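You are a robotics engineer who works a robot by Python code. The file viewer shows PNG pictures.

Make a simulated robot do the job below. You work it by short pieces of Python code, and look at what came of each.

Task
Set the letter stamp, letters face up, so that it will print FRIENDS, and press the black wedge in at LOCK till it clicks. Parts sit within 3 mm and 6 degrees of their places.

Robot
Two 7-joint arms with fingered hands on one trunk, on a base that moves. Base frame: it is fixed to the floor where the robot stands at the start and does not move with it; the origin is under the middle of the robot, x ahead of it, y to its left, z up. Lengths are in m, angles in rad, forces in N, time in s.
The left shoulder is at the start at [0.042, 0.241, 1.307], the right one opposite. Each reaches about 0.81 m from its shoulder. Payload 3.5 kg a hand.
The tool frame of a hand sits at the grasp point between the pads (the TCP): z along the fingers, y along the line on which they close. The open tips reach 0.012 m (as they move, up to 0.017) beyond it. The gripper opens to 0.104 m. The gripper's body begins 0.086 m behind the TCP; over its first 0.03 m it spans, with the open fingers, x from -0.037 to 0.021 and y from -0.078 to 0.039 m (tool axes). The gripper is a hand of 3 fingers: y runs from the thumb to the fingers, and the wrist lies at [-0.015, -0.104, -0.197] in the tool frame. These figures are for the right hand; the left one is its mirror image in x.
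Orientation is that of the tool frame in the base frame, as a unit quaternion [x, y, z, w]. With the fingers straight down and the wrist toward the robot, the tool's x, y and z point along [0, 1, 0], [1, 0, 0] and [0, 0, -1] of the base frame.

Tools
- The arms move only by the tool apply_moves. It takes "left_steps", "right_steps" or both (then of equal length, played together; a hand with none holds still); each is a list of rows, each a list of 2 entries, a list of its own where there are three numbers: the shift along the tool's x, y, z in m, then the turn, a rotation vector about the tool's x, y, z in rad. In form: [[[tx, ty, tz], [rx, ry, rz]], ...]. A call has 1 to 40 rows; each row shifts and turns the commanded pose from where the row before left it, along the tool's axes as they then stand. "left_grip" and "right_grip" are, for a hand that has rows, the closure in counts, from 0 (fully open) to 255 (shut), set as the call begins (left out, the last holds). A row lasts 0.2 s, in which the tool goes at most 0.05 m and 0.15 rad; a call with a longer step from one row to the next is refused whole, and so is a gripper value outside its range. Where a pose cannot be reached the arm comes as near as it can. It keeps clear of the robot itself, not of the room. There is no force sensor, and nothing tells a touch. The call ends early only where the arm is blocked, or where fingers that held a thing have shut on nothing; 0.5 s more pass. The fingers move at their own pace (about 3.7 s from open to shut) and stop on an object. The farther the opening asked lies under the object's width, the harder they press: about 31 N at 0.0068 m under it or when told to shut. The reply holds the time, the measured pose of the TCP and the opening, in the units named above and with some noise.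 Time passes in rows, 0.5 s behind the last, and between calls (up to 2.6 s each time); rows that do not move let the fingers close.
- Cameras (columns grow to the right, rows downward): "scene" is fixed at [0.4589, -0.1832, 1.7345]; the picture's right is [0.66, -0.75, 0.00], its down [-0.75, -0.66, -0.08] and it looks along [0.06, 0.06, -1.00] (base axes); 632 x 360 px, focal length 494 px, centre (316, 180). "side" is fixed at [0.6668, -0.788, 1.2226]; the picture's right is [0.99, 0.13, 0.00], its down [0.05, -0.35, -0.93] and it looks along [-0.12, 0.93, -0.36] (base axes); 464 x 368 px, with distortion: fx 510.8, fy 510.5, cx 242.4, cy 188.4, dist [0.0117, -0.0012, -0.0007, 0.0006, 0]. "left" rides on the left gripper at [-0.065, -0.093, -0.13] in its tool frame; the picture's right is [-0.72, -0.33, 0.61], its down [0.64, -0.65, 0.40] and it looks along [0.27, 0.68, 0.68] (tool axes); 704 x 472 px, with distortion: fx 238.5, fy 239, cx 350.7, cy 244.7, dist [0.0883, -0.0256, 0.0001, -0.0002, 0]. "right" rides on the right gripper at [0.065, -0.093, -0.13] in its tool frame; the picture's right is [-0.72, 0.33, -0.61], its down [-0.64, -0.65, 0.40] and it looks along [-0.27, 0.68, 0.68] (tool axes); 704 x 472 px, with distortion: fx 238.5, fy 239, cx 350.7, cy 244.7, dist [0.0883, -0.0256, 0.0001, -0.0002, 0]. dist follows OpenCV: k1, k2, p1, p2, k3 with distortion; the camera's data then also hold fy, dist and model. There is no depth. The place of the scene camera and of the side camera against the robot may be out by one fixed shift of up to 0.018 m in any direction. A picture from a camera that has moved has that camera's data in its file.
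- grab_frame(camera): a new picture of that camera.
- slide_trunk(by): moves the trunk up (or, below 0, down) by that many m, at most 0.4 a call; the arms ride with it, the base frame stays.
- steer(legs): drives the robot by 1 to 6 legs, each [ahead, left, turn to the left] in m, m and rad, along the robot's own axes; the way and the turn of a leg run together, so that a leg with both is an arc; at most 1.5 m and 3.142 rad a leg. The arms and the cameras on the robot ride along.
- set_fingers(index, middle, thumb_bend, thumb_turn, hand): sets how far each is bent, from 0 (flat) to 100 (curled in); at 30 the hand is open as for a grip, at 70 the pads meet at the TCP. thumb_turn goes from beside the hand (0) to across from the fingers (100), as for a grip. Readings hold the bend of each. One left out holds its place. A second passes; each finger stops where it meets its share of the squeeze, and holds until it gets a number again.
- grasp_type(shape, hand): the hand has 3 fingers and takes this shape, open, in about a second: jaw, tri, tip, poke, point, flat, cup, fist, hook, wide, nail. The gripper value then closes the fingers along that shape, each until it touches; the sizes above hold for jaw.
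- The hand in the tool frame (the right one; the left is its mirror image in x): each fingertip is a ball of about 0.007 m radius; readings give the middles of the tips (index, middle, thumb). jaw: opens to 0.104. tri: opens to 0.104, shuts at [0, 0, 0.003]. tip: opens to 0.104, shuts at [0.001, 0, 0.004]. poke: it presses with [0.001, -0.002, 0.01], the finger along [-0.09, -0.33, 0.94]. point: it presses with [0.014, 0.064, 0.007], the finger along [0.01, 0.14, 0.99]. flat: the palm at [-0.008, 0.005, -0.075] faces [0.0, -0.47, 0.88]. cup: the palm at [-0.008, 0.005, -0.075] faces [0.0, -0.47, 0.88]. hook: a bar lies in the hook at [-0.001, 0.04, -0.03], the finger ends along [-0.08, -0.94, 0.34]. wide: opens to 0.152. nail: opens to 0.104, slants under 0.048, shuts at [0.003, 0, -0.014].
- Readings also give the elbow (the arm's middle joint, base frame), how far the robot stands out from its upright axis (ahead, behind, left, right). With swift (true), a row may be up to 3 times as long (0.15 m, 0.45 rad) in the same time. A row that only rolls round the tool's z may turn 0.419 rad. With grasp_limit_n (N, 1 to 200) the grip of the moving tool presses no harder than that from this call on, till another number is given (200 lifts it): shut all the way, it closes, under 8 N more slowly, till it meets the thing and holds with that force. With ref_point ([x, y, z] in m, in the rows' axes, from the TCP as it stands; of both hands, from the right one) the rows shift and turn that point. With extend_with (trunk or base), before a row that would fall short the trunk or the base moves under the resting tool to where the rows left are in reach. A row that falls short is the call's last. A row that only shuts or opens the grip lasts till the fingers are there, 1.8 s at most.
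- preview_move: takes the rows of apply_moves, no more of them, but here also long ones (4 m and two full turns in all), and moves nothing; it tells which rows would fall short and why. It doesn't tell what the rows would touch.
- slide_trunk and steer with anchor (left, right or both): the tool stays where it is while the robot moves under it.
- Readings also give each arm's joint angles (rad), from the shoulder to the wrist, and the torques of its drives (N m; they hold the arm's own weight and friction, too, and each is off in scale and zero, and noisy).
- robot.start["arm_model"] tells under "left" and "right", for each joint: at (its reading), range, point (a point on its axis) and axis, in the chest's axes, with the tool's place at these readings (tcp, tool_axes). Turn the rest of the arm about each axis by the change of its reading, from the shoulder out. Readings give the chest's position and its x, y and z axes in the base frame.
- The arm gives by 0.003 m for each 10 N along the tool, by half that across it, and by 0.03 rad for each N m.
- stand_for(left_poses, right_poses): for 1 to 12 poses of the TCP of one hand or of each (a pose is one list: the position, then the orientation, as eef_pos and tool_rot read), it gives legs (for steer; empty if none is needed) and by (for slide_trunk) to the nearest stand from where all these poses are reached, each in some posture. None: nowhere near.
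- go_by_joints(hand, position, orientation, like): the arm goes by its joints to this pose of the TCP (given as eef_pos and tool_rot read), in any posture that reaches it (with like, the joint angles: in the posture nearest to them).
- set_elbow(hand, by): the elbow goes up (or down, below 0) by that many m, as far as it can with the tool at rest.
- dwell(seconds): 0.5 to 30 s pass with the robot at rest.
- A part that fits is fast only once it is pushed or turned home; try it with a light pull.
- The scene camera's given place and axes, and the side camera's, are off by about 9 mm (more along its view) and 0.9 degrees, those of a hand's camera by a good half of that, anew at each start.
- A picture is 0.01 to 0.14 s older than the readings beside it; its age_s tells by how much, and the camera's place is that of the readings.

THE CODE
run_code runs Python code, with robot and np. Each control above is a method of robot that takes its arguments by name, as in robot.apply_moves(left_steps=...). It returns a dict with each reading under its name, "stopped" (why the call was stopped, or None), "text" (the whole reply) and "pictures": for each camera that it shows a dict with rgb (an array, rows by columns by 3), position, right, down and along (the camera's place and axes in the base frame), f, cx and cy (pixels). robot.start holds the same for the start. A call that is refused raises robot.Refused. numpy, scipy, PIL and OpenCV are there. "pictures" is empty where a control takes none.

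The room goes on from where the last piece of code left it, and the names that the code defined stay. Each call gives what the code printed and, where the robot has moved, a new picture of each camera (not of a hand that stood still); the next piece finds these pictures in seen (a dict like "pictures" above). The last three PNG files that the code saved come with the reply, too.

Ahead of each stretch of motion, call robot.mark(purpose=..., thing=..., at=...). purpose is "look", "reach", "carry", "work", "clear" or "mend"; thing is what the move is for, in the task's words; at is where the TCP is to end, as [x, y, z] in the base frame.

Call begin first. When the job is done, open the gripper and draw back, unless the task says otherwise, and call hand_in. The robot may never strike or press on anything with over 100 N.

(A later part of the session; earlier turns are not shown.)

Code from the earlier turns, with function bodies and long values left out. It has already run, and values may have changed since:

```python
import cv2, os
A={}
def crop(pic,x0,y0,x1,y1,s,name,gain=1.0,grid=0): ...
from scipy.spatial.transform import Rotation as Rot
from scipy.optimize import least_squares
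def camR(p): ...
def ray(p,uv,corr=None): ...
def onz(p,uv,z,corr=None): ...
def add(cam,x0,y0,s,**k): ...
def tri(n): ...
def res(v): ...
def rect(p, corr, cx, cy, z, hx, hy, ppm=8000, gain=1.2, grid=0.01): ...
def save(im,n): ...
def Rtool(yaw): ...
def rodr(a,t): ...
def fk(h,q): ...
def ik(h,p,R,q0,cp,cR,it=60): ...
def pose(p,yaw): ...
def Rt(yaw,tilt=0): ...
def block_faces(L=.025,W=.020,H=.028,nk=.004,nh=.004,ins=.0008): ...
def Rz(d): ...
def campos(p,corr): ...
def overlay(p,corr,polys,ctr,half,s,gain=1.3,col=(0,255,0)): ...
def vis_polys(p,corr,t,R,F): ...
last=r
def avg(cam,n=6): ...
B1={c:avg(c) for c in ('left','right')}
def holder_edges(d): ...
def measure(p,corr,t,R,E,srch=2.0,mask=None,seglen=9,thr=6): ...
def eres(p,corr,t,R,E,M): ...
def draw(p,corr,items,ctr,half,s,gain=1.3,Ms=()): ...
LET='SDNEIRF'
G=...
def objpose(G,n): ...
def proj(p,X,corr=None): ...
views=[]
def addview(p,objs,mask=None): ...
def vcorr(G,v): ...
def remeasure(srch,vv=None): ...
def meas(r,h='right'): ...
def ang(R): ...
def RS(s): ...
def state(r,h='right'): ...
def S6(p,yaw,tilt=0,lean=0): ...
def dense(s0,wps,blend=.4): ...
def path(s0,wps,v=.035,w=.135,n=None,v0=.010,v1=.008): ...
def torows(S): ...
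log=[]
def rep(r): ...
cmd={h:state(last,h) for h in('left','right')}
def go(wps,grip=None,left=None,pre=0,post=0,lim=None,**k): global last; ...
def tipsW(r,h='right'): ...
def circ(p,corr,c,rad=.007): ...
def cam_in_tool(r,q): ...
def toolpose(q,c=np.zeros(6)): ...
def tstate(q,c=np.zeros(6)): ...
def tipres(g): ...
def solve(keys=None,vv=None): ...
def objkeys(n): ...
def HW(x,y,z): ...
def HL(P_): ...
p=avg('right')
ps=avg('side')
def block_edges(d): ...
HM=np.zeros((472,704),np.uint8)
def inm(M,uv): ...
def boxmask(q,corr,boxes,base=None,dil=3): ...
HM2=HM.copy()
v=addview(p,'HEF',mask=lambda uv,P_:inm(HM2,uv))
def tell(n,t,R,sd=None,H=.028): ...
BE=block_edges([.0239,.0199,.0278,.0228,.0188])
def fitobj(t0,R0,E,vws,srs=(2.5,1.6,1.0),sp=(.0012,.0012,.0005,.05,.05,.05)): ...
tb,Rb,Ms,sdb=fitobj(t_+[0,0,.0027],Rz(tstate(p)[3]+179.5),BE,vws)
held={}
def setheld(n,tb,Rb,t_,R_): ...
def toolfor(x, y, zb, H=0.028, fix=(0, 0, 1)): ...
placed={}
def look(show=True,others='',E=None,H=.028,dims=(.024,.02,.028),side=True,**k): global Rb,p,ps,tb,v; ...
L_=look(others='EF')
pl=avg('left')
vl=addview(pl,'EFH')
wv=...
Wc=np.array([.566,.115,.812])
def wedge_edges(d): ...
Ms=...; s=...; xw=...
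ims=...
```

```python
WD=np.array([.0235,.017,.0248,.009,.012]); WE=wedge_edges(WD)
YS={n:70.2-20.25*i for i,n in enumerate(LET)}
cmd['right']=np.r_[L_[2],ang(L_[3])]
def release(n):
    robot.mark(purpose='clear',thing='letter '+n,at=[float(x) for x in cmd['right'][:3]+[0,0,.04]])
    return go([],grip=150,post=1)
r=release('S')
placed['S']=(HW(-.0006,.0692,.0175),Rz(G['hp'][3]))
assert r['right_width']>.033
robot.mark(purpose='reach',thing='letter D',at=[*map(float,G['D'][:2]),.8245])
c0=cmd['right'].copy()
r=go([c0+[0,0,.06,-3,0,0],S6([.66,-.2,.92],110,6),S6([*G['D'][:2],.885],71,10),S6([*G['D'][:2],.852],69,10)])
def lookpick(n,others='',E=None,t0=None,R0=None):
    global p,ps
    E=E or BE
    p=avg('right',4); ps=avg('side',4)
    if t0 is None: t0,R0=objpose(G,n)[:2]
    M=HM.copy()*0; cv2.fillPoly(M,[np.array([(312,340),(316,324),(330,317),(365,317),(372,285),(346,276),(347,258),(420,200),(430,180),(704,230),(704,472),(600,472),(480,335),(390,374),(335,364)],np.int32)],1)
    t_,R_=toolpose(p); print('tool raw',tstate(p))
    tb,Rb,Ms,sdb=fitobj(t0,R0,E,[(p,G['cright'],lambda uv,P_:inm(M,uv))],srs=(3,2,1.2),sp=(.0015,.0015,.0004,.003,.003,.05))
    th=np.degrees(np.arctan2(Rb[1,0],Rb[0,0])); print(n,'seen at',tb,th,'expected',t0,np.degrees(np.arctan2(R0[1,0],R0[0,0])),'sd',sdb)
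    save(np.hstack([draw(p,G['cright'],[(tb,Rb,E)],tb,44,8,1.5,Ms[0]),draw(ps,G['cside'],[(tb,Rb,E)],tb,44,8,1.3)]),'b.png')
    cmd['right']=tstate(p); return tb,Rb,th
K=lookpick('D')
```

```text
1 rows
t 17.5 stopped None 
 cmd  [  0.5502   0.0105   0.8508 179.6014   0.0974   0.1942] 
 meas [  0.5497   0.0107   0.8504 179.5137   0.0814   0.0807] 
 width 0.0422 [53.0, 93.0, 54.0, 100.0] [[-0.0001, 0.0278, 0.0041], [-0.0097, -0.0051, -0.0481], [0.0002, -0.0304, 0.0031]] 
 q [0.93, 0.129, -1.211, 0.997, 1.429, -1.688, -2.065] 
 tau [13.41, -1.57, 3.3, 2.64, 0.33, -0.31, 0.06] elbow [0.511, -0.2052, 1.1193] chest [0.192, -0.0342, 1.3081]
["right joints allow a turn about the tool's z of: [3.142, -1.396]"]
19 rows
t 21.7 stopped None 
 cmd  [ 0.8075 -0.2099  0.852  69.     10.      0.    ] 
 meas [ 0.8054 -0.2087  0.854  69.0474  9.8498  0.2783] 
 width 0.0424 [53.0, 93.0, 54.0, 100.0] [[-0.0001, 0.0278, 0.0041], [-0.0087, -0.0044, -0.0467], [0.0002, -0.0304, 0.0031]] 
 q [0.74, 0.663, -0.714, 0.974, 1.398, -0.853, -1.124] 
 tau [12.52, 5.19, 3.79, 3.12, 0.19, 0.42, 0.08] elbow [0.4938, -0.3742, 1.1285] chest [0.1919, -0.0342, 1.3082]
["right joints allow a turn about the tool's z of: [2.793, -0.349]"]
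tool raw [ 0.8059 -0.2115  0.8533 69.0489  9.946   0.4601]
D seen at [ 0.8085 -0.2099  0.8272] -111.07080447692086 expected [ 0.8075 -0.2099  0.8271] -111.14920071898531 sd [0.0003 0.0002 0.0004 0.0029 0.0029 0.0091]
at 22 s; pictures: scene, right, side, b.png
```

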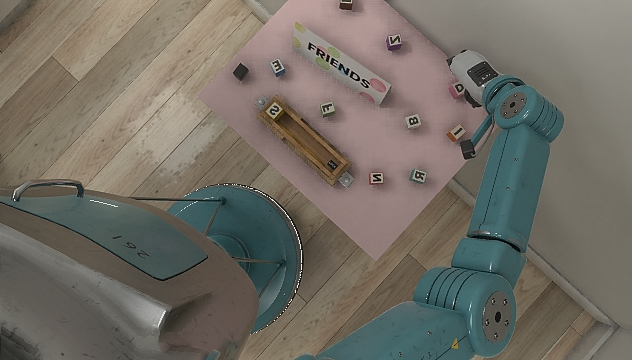

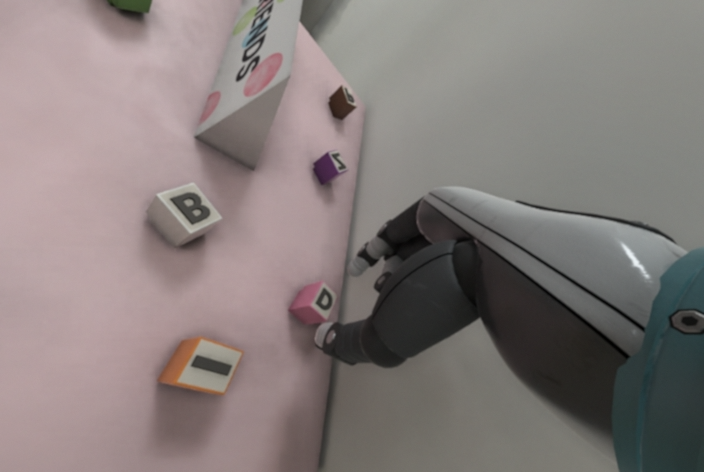

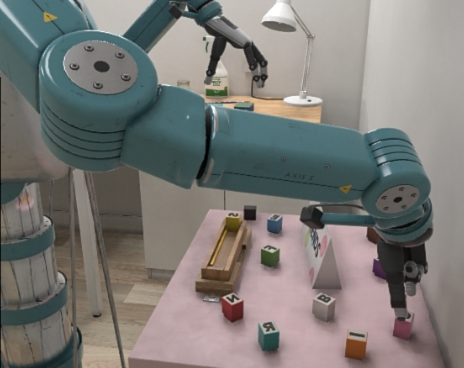

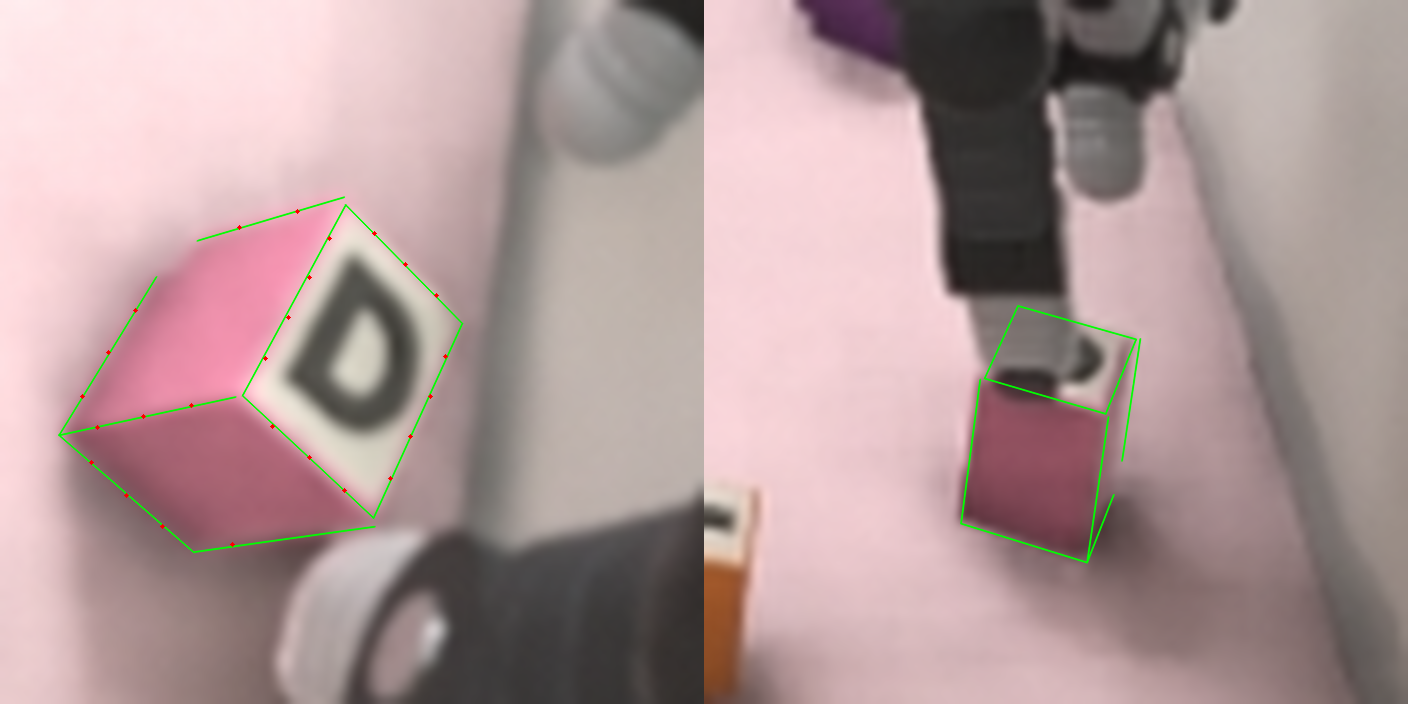

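```python
def aim():
    R=RS(cmd['right']); ft=np.array(last['right_fingertips']); o=[]
    for d in(0,.00033,.00067):
        dv=np.array([d,d,d]); pv=robot.preview_move(right_steps=[[[float(x) for x in R.T@dv],[0,0,0]]])
        o.append((np.array(pv['right fingertips at the last pose, as now bent (base frame)'])-ft@R.T).mean(0)-dv)
    return np.mean(o,0)
a_=aim(); print('aim',a_,'hand',cmd['right'][:3])
def sync(w=.5):
    a=aim(); print('hand-aim mm',((cmd['right'][:3]-a)*1e3).round(1)); cmd['right'][:3]=w*a+(1-w)*cmd['right'][:3]
def pick(n,K,depth=.0067,name=None):
    tb,Rb,th=K; c=cmd['right']; yaw=c[3]+((th-c[3]+90)%180-90); g=S6([0,0,0],yaw,round(c[4]))
    g[:3]=tb-[0,0,depth]-RS(g)@[0,-.0007,.004]
    sync()
    robot.mark(purpose='reach',thing=name or 'letter '+n,at=[float(x) for x in g[:3]])
    go([g+[0,0,.016,0,0,0],g])
    r=go([],grip=255,lim=12,post=1)
    q=avg('right',3); t_,R_=toolpose(q); print('tool raw',tstate(q))
    return q,t_,R_
def inhand(n,K,q,t_,R_,E=None):
    E=E or BE
    tb,Rb,Ms,sdb=fitobj(K[0],K[1],E,[(q,G['cright'],lambda uv,P_:inm(HM,uv))],sp=(.0012,.0012,.0004,.02,.02,.04))
    held.update(n=n,t=R_.T@(tb-t_),R=R_.T@Rb); print('in hand',held['t'],'moved',tb-K[0],Rot.from_matrix(Rb@K[1].T).as_rotvec(degrees=True))
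    s_=avg('side',2)
    save(np.hstack([draw(q,G['cright'],[(tb,Rb,E)],tb,44,8,1.5,Ms[0]),draw(s_,G['cside'],[(tb,Rb,E)],tb,44,8,1.3)]),'a.png')
Q=pick('D',K); inhand('D',K,*Q)
```

```text
aim [ 0.8065 -0.2086  0.8533] hand [ 0.8059 -0.2115  0.8533]
hand-aim mm [-0.6 -2.8  0. ]
3 rows
t 22.7 stopped None 
 cmd  [ 0.8081 -0.209   0.8244 68.9292 10.      0.    ] 
 meas [ 0.8084 -0.2069  0.8253 69.1862 10.259  -0.0183] 
 width 0.0424 [53.0, 93.0, 54.0, 100.0] [[-0.0001, 0.0278, 0.0041], [-0.0087, -0.0044, -0.0467], [0.0002, -0.0304, 0.0031]] 
 q [0.744, 0.59, -0.695, 0.827, 1.433, -0.815, -1.257] 
 tau [12.44, 5.47, 3.08, 3.11, 0.19, 0.36, 0.12] elbow [0.4941, -0.3533, 1.1213] chest [0.1919, -0.0342, 1.3082]
["right joints allow a turn about the tool's z of: [2.618, -0.349]"]
1 rows
t 24.4 stopped None 
 cmd  [ 0.8081 -0.209   0.8244 68.9292 10.      0.    ] 
 meas [ 0.8083 -0.2073  0.8253 69.1862 10.259  -0.0183] 
 width 0.0178 [64.0, 96.0, 61.0, 100.0] [[0.0008, 0.0138, 0.0036], [-0.0085, -0.0034, -0.0512], [0.0002, -0.0195, 0.0031]] 
 q [0.744, 0.59, -0.695, 0.829, 1.433, -0.815, -1.257] 
 tau [12.9, 4.4, 3.31, 2.9, 0.28, 0.28, 0.08] elbow [0.4941, -0.3533, 1.1213] chest [0.1919, -0.0342, 1.3082]
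["right joints allow a turn about the tool's z of: [2.618, -0.349]"]
tool raw [ 0.8082 -0.2096  0.8254 69.096  10.1567 -0.0188]
in hand [-0.0014 -0.0007 -0.0018] moved [ 0.0004 -0.0008  0.0002] [-0.1963  1.1945  0.6988]
at 24 s; pictures: scene, right, side, a.png
```

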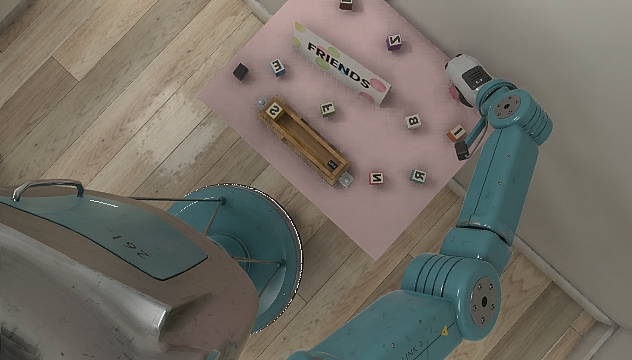

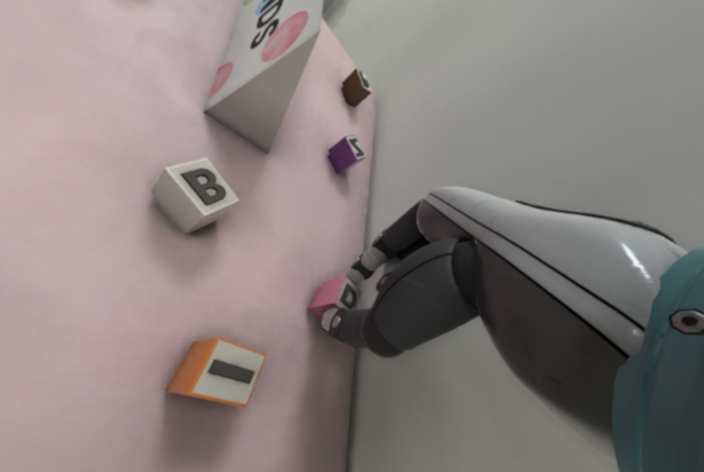

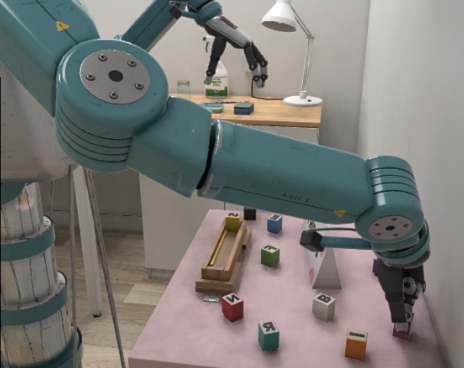

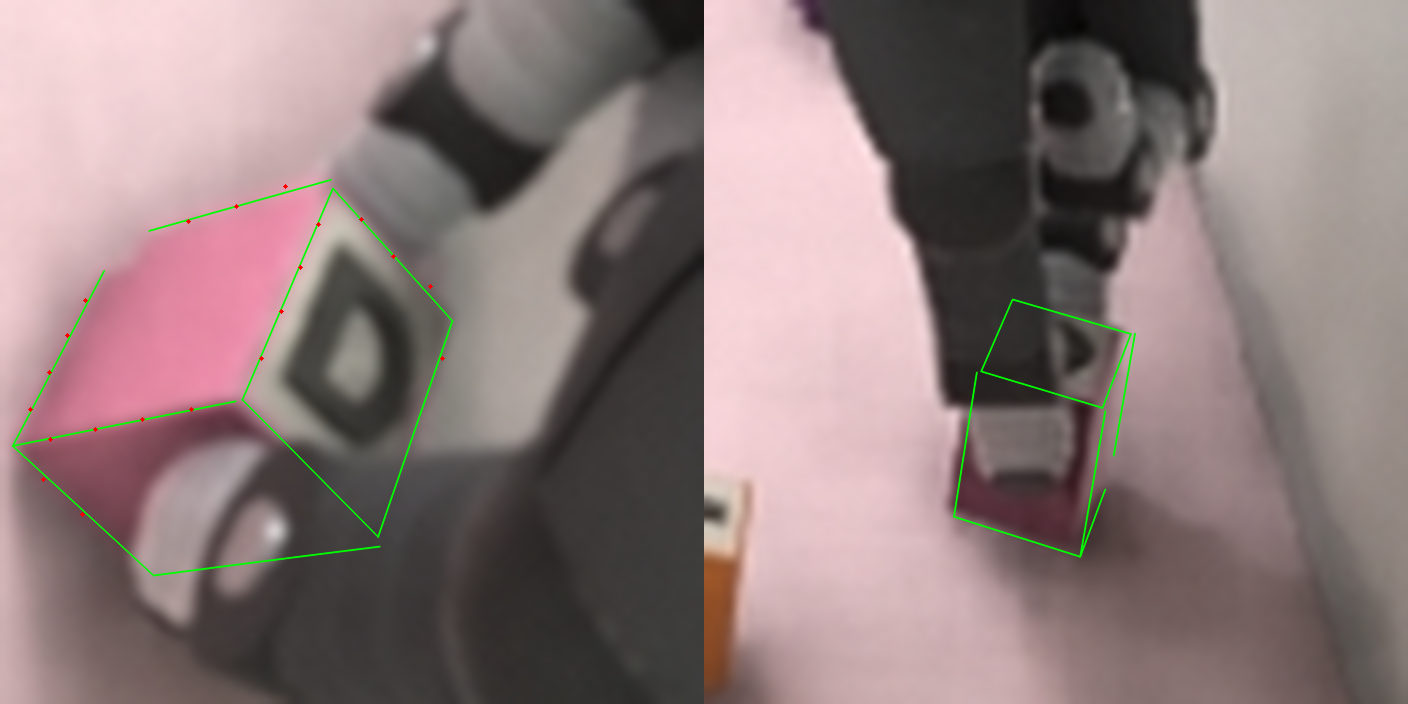

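```python
def toolfor(x,y,zb,H=.028,fix=(0,0,1),sym=False):
    R0=RS(cmd['right']); RH=Rz(G['hp'][3]); Rb=RH.T@R0@held['R']
    th=np.degrees(np.arctan2(Rb[1,0],Rb[0,0]))
    if sym: th=(th+90)%180-90
    R1=Rz(-th)@R0; up=R1@held['R']@[0,0,1]
    e=(RH.T@np.cross(up,[0,0,1]))*np.array([fix[0],fix[1],0]); R1=Rot.from_rotvec(RH@e).as_matrix()@R1
    ref=R1@(held['t']+held['R']@[0,0,-H+.005])
    return np.r_[HW(x/1e3,y/1e3,zb/1e3+.005)-ref,ang(R1)]
def look(others='',E=None,H=.028,dims=(.024,.02,.028),side=True,**k):
    global p,ps,v,tb,Rb
    E=E or BE
    p=avg('right',4); ps=avg('side',4)
    t_,R_=toolpose(p)
    bx=[(t,R,(.024,.02,.028)) for t,R in placed.values()]
    M=boxmask(p,G['cright'],bx+[(t_+R_@held['t'],R_@held['R'],dims)],HM2)
    v=dict(p=p,objs='H'+others,mask=lambda uv,P_,M=M:inm(M,uv),id='vx'); G['vx']=np.zeros(6)
    for sr in(2.5,1.2): remeasure(sr,[v]); solve(['vx'],[v])
    c=G.pop('vx'); v['c']=c; t_,R_=toolpose(p,c); print('tool',np.r_[t_,ang(R_)],'raw',tstate(p)[:3],'seen-cmd mm',((t_-cmd['right'][:3])*1e3).round(1))
    vws=[(p,G['cright']+c,lambda uv,P_:inm(HM,uv) or P_[:,2].min()<G['hp'][2]-.004),(ps,G['cside'],lambda uv,P_:False)][:2 if side else 1]
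    tb,Rb,Ms,sdb=fitobj(t_+R_@held['t'],R_@held['R'],E,vws,**k); tell('pred',t_+R_@held['t'],R_@held['R'],H=H); tell(held['n'],tb,Rb,sdb,H=H)
    it=[objpose(G,'H'),(tb,Rb,E)]+[(t,R,BE[:2]+BE[5:7]) for t,R in placed.values()]
    save(np.hstack([draw(p,G['cright']+c,it,t_-[0,0,.015],44,8,1.6,Ms[0]),draw(ps,G['cside'],it[:2],t_-[0,0,.015],32,11,1.3,Ms[-1] if side else ())]),'b.png')
    return tb,Rb,t_,R_
hv=toolfor(-.5,YS['D']-7,7); print(hv)
robot.mark(purpose='carry',thing='letter D',at=[float(x) for x in toolfor(0,YS['D'],-10.4)[:3]])
c0=cmd['right'].copy()
r=go([c0+[0,0,.07,4,0,0],S6([.63,-.19,.91],125,10),hv+[0,-.008,.03,-6,0,0],hv])
L_=look('EF')
```

```text
[  0.5486  -0.0159   0.8695 178.2772  10.       0.    ]
19 rows
t 28.7 stopped None 
 cmd  [  0.5486  -0.0159   0.8695 178.2772  10.       0.    ] 
 meas [  0.5484  -0.015    0.8701 178.5325  10.3892   0.0293] 
 width 0.0171 [64.0, 100.0, 61.0, 100.0] [[0.0014, 0.0138, 0.0042], [-0.0081, -0.0024, -0.0576], [-0.0001, -0.0206, 0.0037]] 
 q [0.848, 0.351, -1.117, 1.311, 1.492, -1.634, -2.082] 
 tau [12.01, 0.35, 3.87, 3.15, 0.33, -0.08, 0.11] elbow [0.5098, -0.2763, 1.1071] chest [0.1921, -0.0341, 1.3075]
["right joints allow a turn about the tool's z of: [2.967, -2.269]"]
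tool [  0.5491  -0.0157   0.8696 178.4381  10.4343   0.0217] raw [ 0.5492 -0.0151  0.8692] seen-cmd mm [0.5 0.2 0. ]
pred top [-0.3 43.7 35. ] bottom [ 0.  43.3  7. ] rot [-0.8 -0.6  0.2] 
D top [ 1.  42.5 35.3] bottom [ 1.3 42.6  7.3] rot [ 0.1 -0.6  0.4] ('sd', array([0.31, 0.23, 0.3 ]), array([0.4, 0.8, 0.6]))
at 29 s; pictures: scene, right, side, b.png
```

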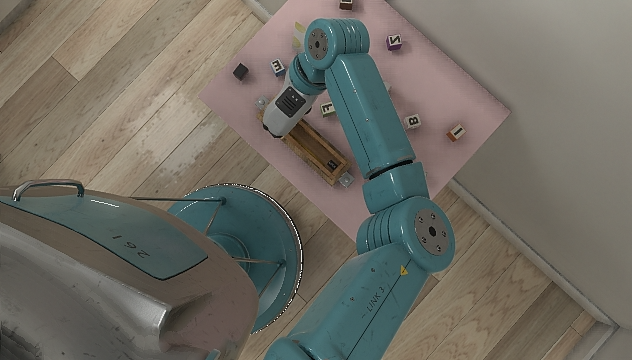

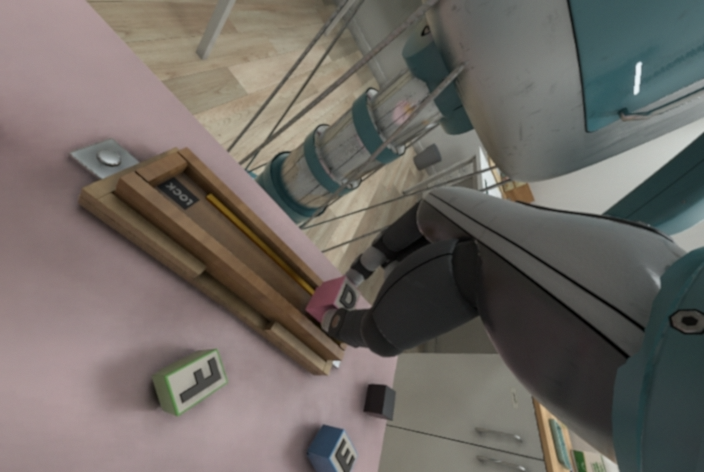

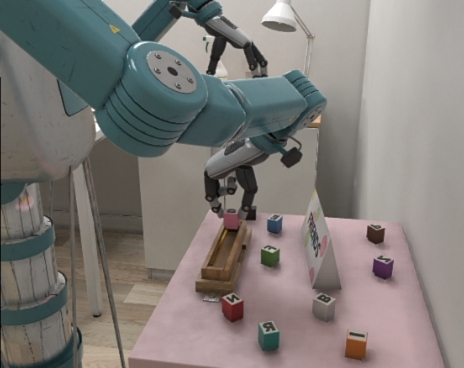

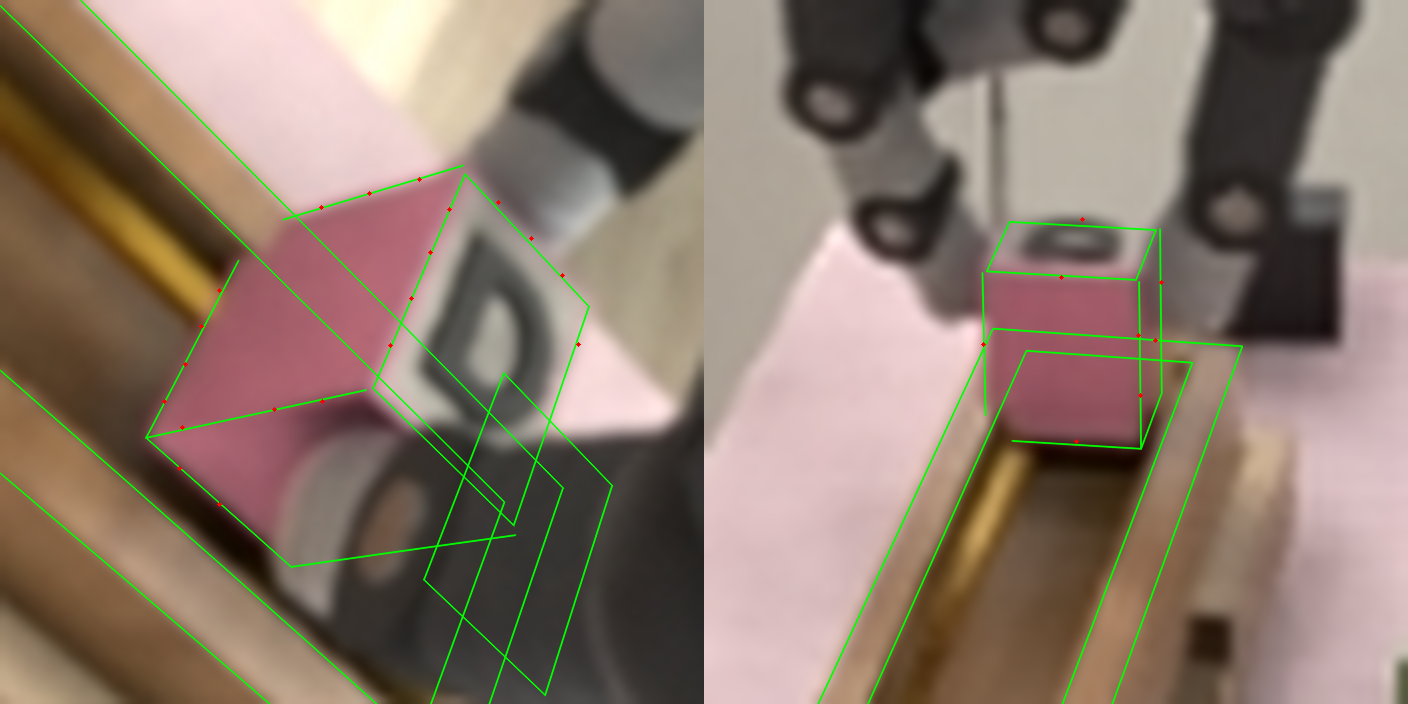

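```python
def insert(n,x=.2,gap=3):
    y=YS[n]
    return go([toolfor(x-.2,y-gap-.5,2),toolfor(x,y-gap,-9),toolfor(x,y,-10.3)],v=.004,v0=.004,v1=.002)
setheld('D',*L_)
r=insert('D',.3)
L_=look('EF')
```

```text
6 rows
t 30.4 stopped None 
 cmd  [  0.5483  -0.0083   0.852  178.0783  10.4343   0.0216] 
 meas [  0.5484  -0.0081   0.8531 178.041   10.4707   0.0645] 
 width 0.0169 [64.0, 100.0, 61.0, 100.0] [[0.0001, 0.014, 0.0039], [-0.0081, -0.0015, -0.0584], [0.0009, -0.0186, 0.0025]] 
 q [0.838, 0.312, -1.127, 1.234, 1.471, -1.602, -2.117] 
 tau [13.11, -0.49, 3.66, 2.8, 0.32, -0.09, 0.06] elbow [0.5027, -0.2624, 1.1025] chest [0.192, -0.0342, 1.3075]
["right joints allow a turn about the tool's z of: [2.967, -2.094]"]
tool [  0.5503  -0.0076   0.8536 177.593   10.4622   0.1206] raw [ 0.5504 -0.0078  0.8531] seen-cmd mm [2.  0.8 1.6]
pred top [ 2.1 50.7 19.3] bottom [ 2.4 50.7 -8.7] rot [ 0.2 -0.7 -0.5] 
D top [ 1.8 50.  19.7] bottom [ 0.8 50.9 -8.3] rot [ 1.7  2.1 -2.6] ('sd', array([0.37, 0.29, 0.34]), array([0.8, 1.3, 0.6]))
at 30 s; pictures: scene, right, side, b.png
```

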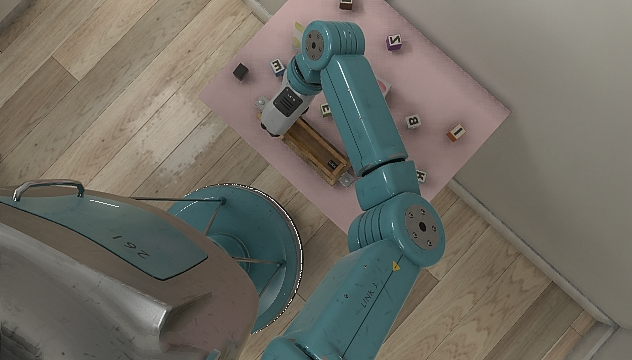

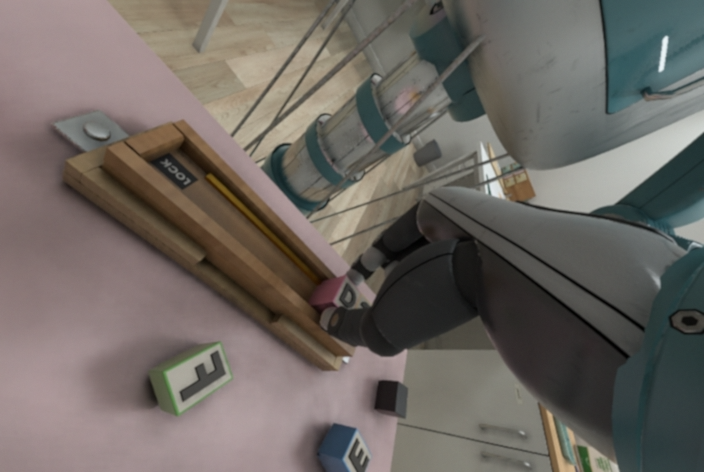

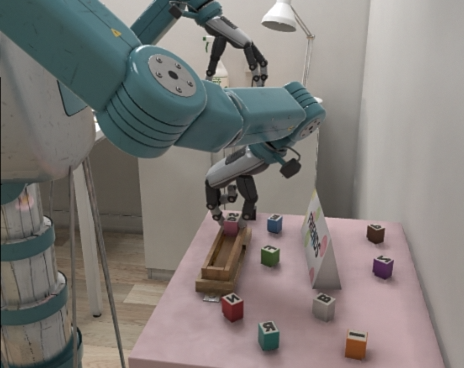

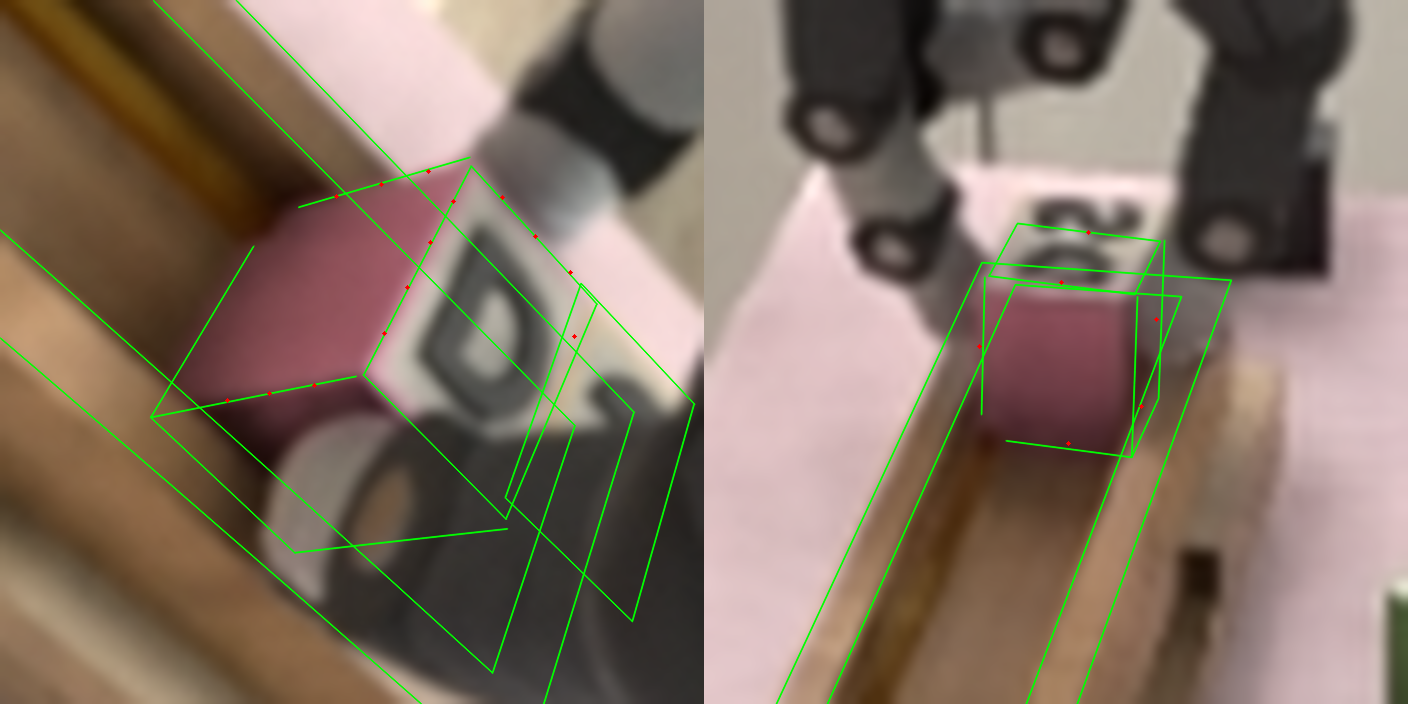

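```python
def travel(n,yaw,tilt=0,z=.853,via=None,xy=None,name=None):
    xy=G[n][:2] if xy is None else xy
    robot.mark(purpose='reach',thing=name or 'letter '+n,at=[*map(float,xy),.8245])
    c0=cmd['right'].copy(); h=S6([*xy,z],yaw,tilt); d=np.sign(yaw-c0[3])
    a=c0+[0,0,.048,3*d,0,0]; b=h.copy(); b[2]=.895; b[3]-=3*d
    return go([a]+(via or [])+[b,h])
def rowcheck(ns,qs):
    ims=[rect(q,c,.549,-.0584,G['hp'][2]+.0175,.025,.095,7000,1.3,0) for q,c in qs]
    for im in ims:
        for n in ns:
            cs=np.array([HW(x,YS[n]/1e3+y,0) for x,y in((.012,.01),(.012,-.01),(-.012,-.01),(-.012,.01))])
            cv2.polylines(im,[np.stack([(-.0584+.095-cs[:,1])*7000,(.549+.025-cs[:,0])*7000],1).astype(np.int32)],True,(0,255,0),1)
    save(np.vstack(ims),'c.png')
r=release('D'); assert r['right_width']>.033
placed['S']=(HW(0,.070,.0175),Rz(G['hp'][3])); placed['D']=(HW(0,YS['D']/1e3,.0175),Rz(G['hp'][3]))
cmd['right'][:3]=.5*(cmd['right'][:3]+L_[2])
r=travel('N',134.4)
K=lookpick('N')
rowcheck('SD',[(avg('scene'),G['cscene']),(ps,G['cside'])])
```

```text
1 rows
t 32.0 stopped None 
 cmd  [  0.5483  -0.0083   0.852  178.0783  10.4343   0.0216] 
 meas [  0.5485  -0.0081   0.8532 178.041   10.4707   0.0645] 
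 width 0.0434 [53.0, 93.0, 54.0, 100.0] [[0.0, 0.0299, 0.0046], [-0.0085, -0.0029, -0.0478], [0.0001, -0.0302, 0.0029]] 
 q [0.838, 0.312, -1.127, 1.234, 1.471, -1.602, -2.117] 
 tau [12.35, -0.14, 3.64, 2.83, 0.4, -0.19, 0.07] elbow [0.504, -0.2641, 1.1069] chest [0.1921, -0.0342, 1.3075]
["right joints allow a turn about the tool's z of: [2.967, -2.094]"]
12 rows
t 34.8 stopped None 
 cmd  [  0.5828  -0.205    0.853  134.4      0.       0.    ] 
 meas [  0.5794  -0.2043   0.8539 134.0495  -0.2125  -0.0859] 
 width 0.0433 [53.0, 93.0, 54.0, 100.0] [[0.0, 0.0299, 0.0046], [-0.0095, -0.0044, -0.0481], [0.0001, -0.0302, 0.0029]] 
 q [0.572, 0.867, -0.873, 1.496, 1.632, -1.396, -1.73] 
 tau [9.65, 5.41, 4.18, 2.12, 0.33, -0.14, 0.04] elbow [0.4532, -0.4299, 1.1322] chest [0.192, -0.0343, 1.3081]
["right joints allow a turn about the tool's z of: [3.84, -2.094]"]
tool raw [  0.5819  -0.205    0.8525 134.0314  -0.1801  -0.0194]
N seen at [ 0.5829 -0.2045  0.827 ] -46.03327119908504 expected [ 0.5828 -0.205   0.8271] -45.5601656980219 sd [0.0001 0.0003 0.0004 0.0028 0.0028 0.0105]
at 35 s; pictures: scene, right, side, b.png, c.png
```

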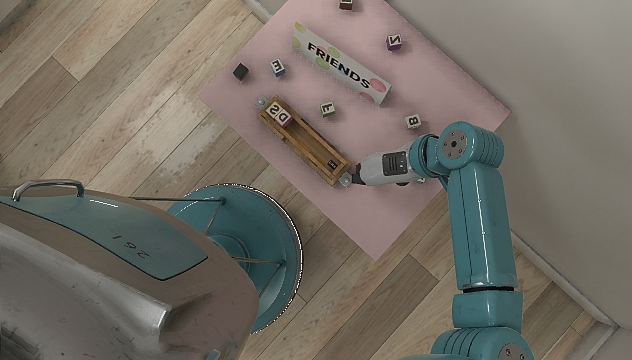

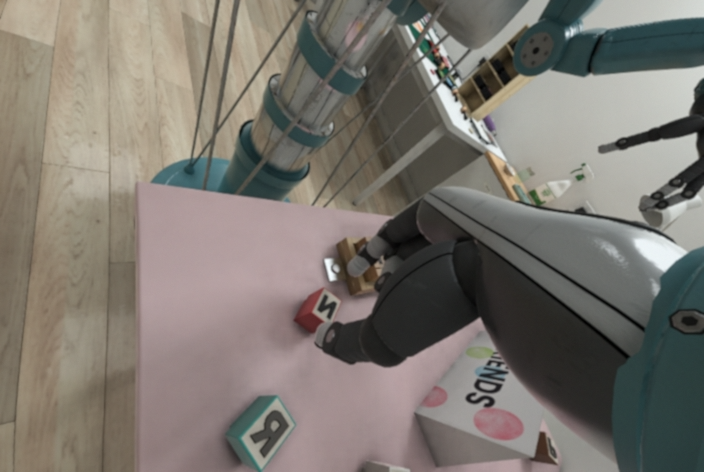

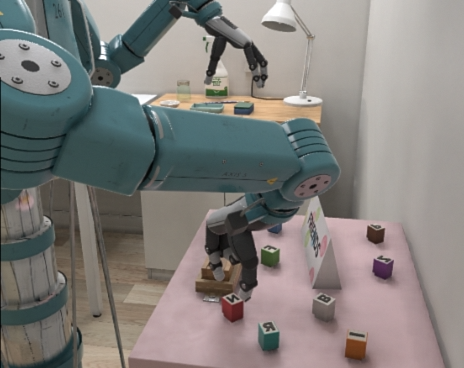

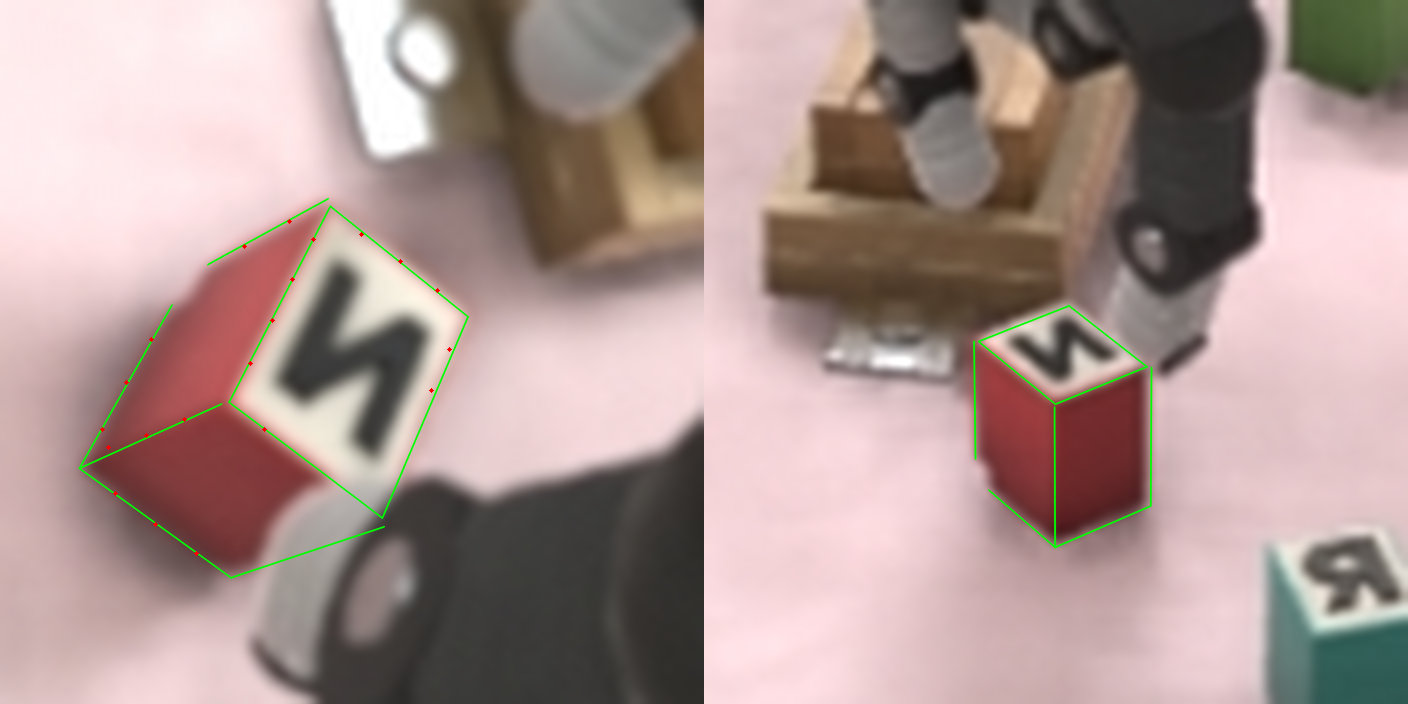

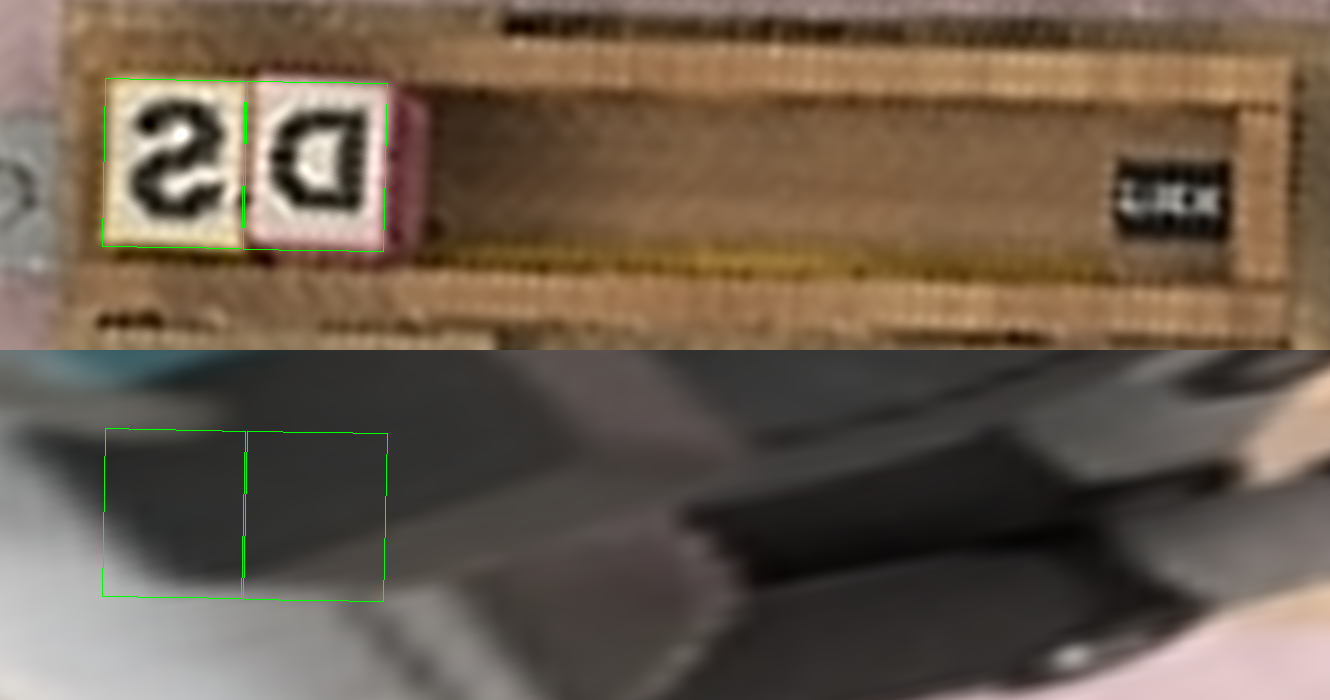

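```python
def sync(w=0): cmd['right'][:3]=.7*cmd['right'][:3]+.3*log[-1][0][:3]
Q=pick('N',K); inhand('N',K,*Q)
assert .013<last['right_width']<.027
def carry(n,via=None,back=7,zb=7,lift=.066,yaw=None):
    hv=toolfor(-.5,YS[n]-back,zb); c0=cmd['right'].copy(); d=np.sign(hv[3]-c0[3]); print('hover',hv)
    assert yaw is None or abs(hv[3]-yaw)<8
    robot.mark(purpose='carry',thing='letter '+n,at=[float(x) for x in toolfor(0,YS[n],-10.4)[:3]])
    b=hv+[0,-.003,0,-3*d,0,0]; b[2]=max(.897,hv[2]+.015)
    return go([c0+[0,0,lift+.004,3*d,0,0]]+(via or [])+[b,hv])
r=carry('N',yaw=179)
L_=look('EF')
```

```text
3 rows
t 35.8 stopped None 
 cmd  [  0.5824  -0.204    0.8243 133.9667   0.       0.    ] 
 meas [  0.5811  -0.2033   0.8242 134.0495  -0.2125  -0.0859] 
 width 0.0433 [53.0, 93.0, 54.0, 100.0] [[0.0, 0.0299, 0.0046], [-0.0095, -0.0044, -0.0481], [0.0001, -0.0302, 0.0029]] 
 q [0.557, 0.817, -0.887, 1.4, 1.607, -1.368, -1.794] 
 tau [8.9, 5.55, 3.98, 2.65, 0.33, -0.1, 0.11] elbow [0.4531, -0.4217, 1.1199] chest [0.192, -0.0342, 1.3081]
["right joints allow a turn about the tool's z of: [3.316, -2.443]"]
1 rows
t 37.7 stopped None 
 cmd  [  0.5824  -0.204    0.8243 133.9667   0.       0.    ] 
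 meas [  0.5811  -0.2033   0.8245 134.0495  -0.2125  -0.0859] 
 width 0.0185 [63.0, 97.0, 62.0, 100.0] [[-0.0001, 0.0157, 0.0038], [-0.0087, -0.0028, -0.0528], [0.0, -0.018, 0.003]] 
 q [0.557, 0.817, -0.887, 1.401, 1.607, -1.367, -1.794] 
 tau [9.38, 5.22, 4.1, 2.48, 0.42, -0.19, 0.07] elbow [0.4531, -0.4217, 1.1199] chest [0.192, -0.0342, 1.3081]
["right joints allow a turn about the tool's z of: [3.316, -2.443]"]
tool raw [  0.5813  -0.2042   0.8241 134.0858  -0.2431  -0.0001]
in hand [-0.0013  0.0004 -0.0032] moved [-0.001   0.0015  0.0003] [-0.3458  0.1557 -0.7361]
hover [  0.5495  -0.0369   0.8684 179.6713  -0.       0.    ]
11 rows
t 40.4 stopped None 
 cmd  [  0.5495  -0.0369   0.8684 179.6713  -0.       0.    ] 
 meas [  0.5477  -0.0381   0.8687 179.8381  -0.243    0.0814] 
 width 0.0185 [62.0, 100.0, 62.0, 100.0] [[-0.0001, 0.0157, 0.0038], [-0.0093, -0.0035, -0.0584], [0.0, -0.018, 0.003]] 
 q [0.89, 0.314, -1.176, 1.26, 1.454, -1.74, -1.993] 
 tau [13.06, 0.02, 3.96, 2.62, 0.31, -0.22, 0.05] elbow [0.5122, -0.2597, 1.1145] chest [0.1921, -0.0341, 1.3075]
["right joints allow a turn about the tool's z of: [3.316, -1.571]"]
tool [  0.5478  -0.0387   0.8684 179.75    -0.2152   0.1233] raw [ 0.5475 -0.0384  0.8688] seen-cmd mm [-1.6 -1.8  0.1]
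pred top [-2.2 20.9 35.1] bottom [-2.  20.7  7.1] rot [-0.3 -0.3  0.1] 
N top [-1.9 20.6 35.7] bottom [-1.4 20.6  7.7] rot [-0.1 -0.9  0. ] ('sd', array([0.32, 0.14, 0.26]), array([0.5, 1.1, 0.5]))
at 40 s; pictures: scene, right, side, a.png, b.png
```

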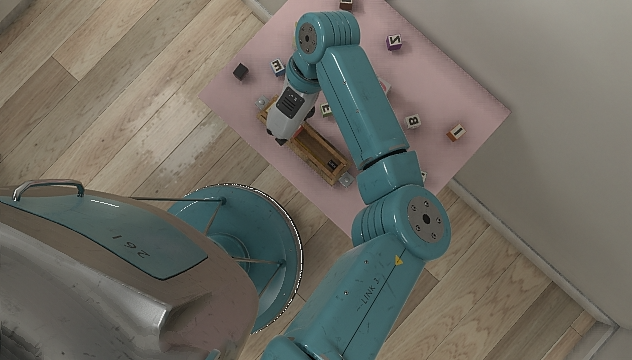

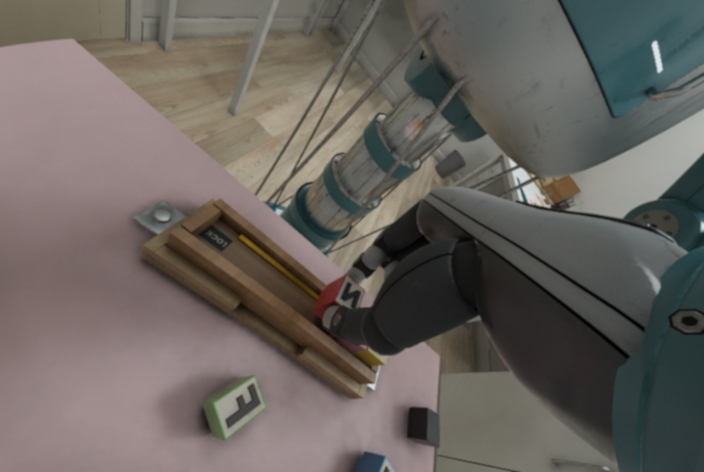

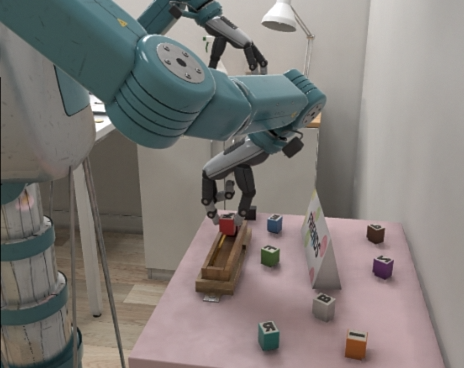

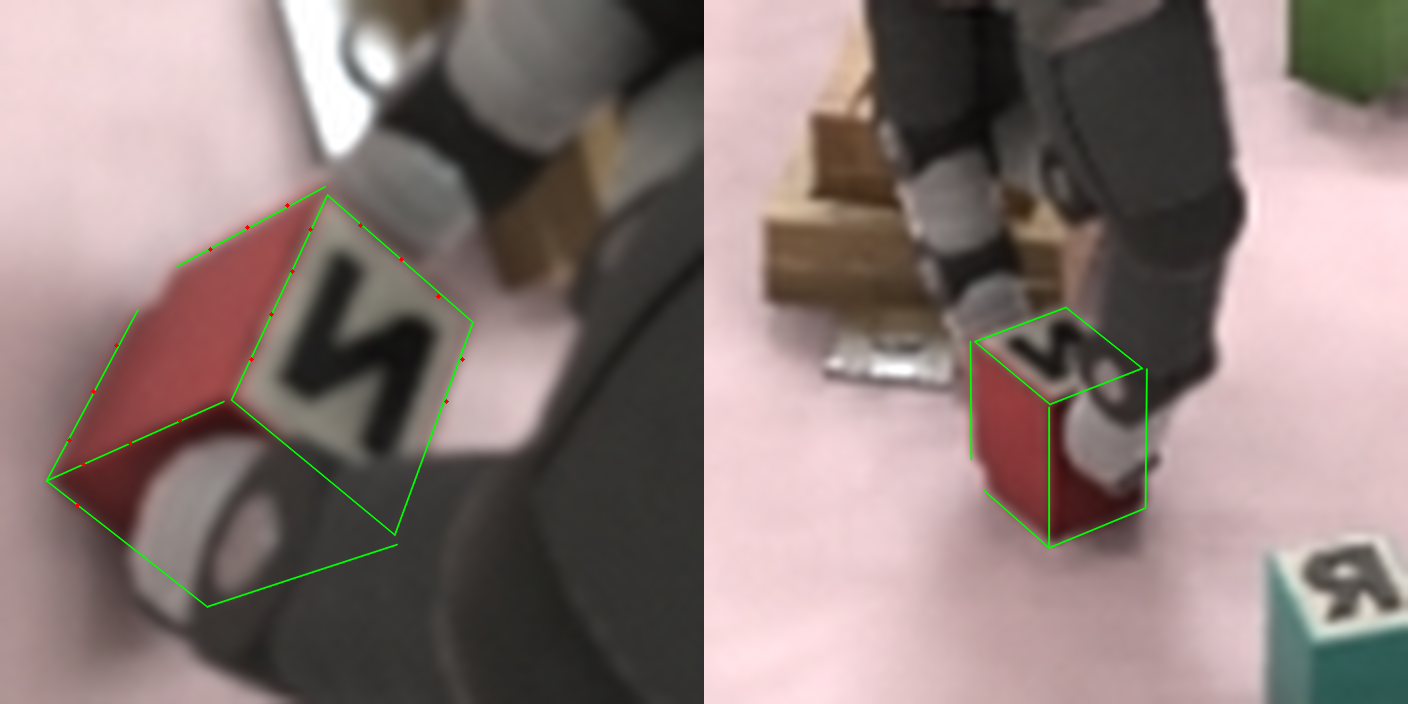

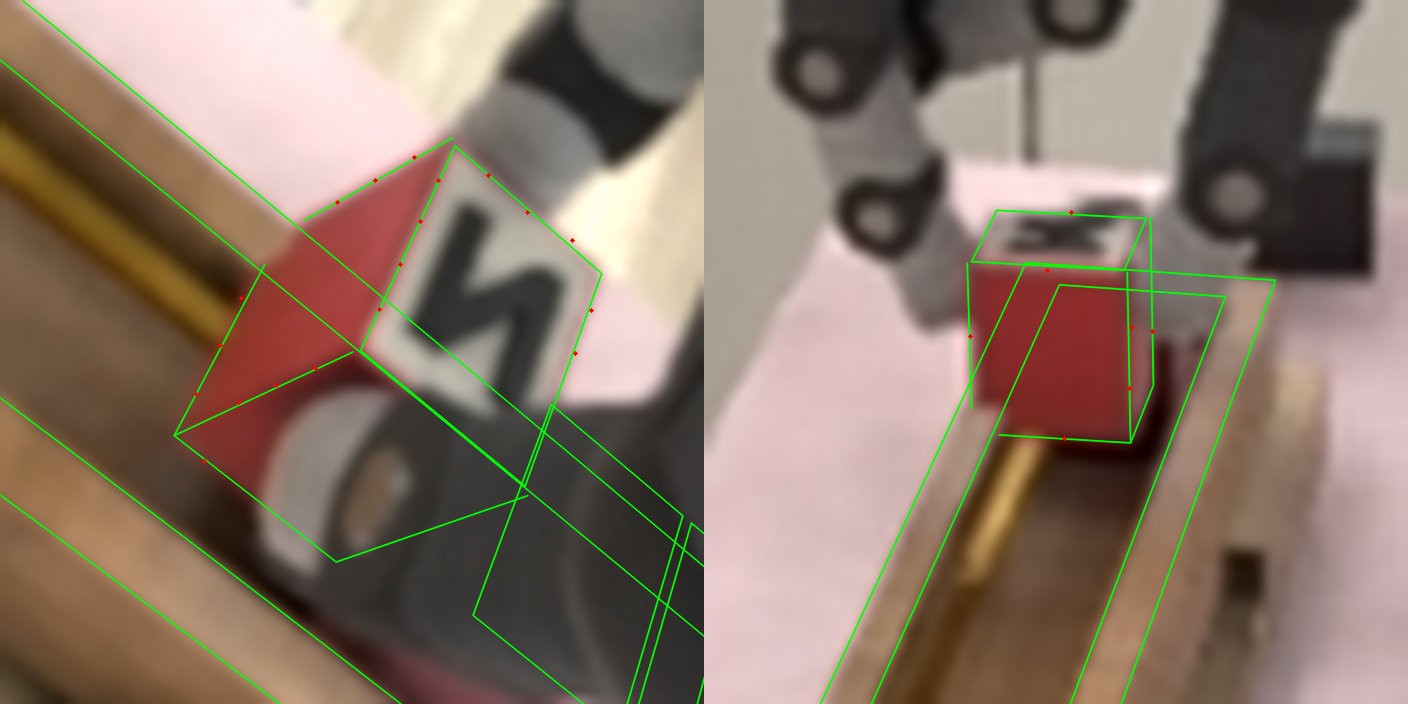

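```python
setheld('N',*L_)
YS['N']=29.6
r=insert('N',0.0)
L_=look('F')
```

```text
6 rows
t 41.8 stopped None 
 cmd  [  0.5495  -0.0298   0.8505 179.716   -0.2152   0.1233] 
 meas [  0.5494  -0.0275   0.8517 179.8381  -0.1619   0.1623] 
 width 0.0187 [63.0, 100.0, 62.0, 100.0] [[0.0013, 0.016, 0.0041], [-0.0087, -0.002, -0.0588], [0.0, -0.018, 0.003]] 
 q [0.888, 0.26, -1.19, 1.155, 1.431, -1.71, -2.046] 
 tau [13.48, -0.64, 3.58, 2.64, 0.19, -0.18, 0.09] elbow [0.5089, -0.2466, 1.1097] chest [0.192, -0.0341, 1.3075]
["right joints allow a turn about the tool's z of: [3.316, -1.571]"]
tool [  0.5504  -0.0288   0.8513 179.5389  -0.0751   0.0352] raw [ 0.55   -0.0283  0.8502] seen-cmd mm [0.9 1.  0.8]
pred top [ 0.5 30.6 18.5] bottom [ 0.9 30.6 -9.5] rot [ 0.1 -0.8 -0.2] 
N top [ 0.1 30.3 18. ] bottom [  0.5  29.5 -10. ] rot [-1.7 -0.8  2.1] ('sd', array([0.37, 0.17, 0.29]), array([0.7, 1.3, 0.6]))
at 42 s; pictures: scene, right, side, b.png
```

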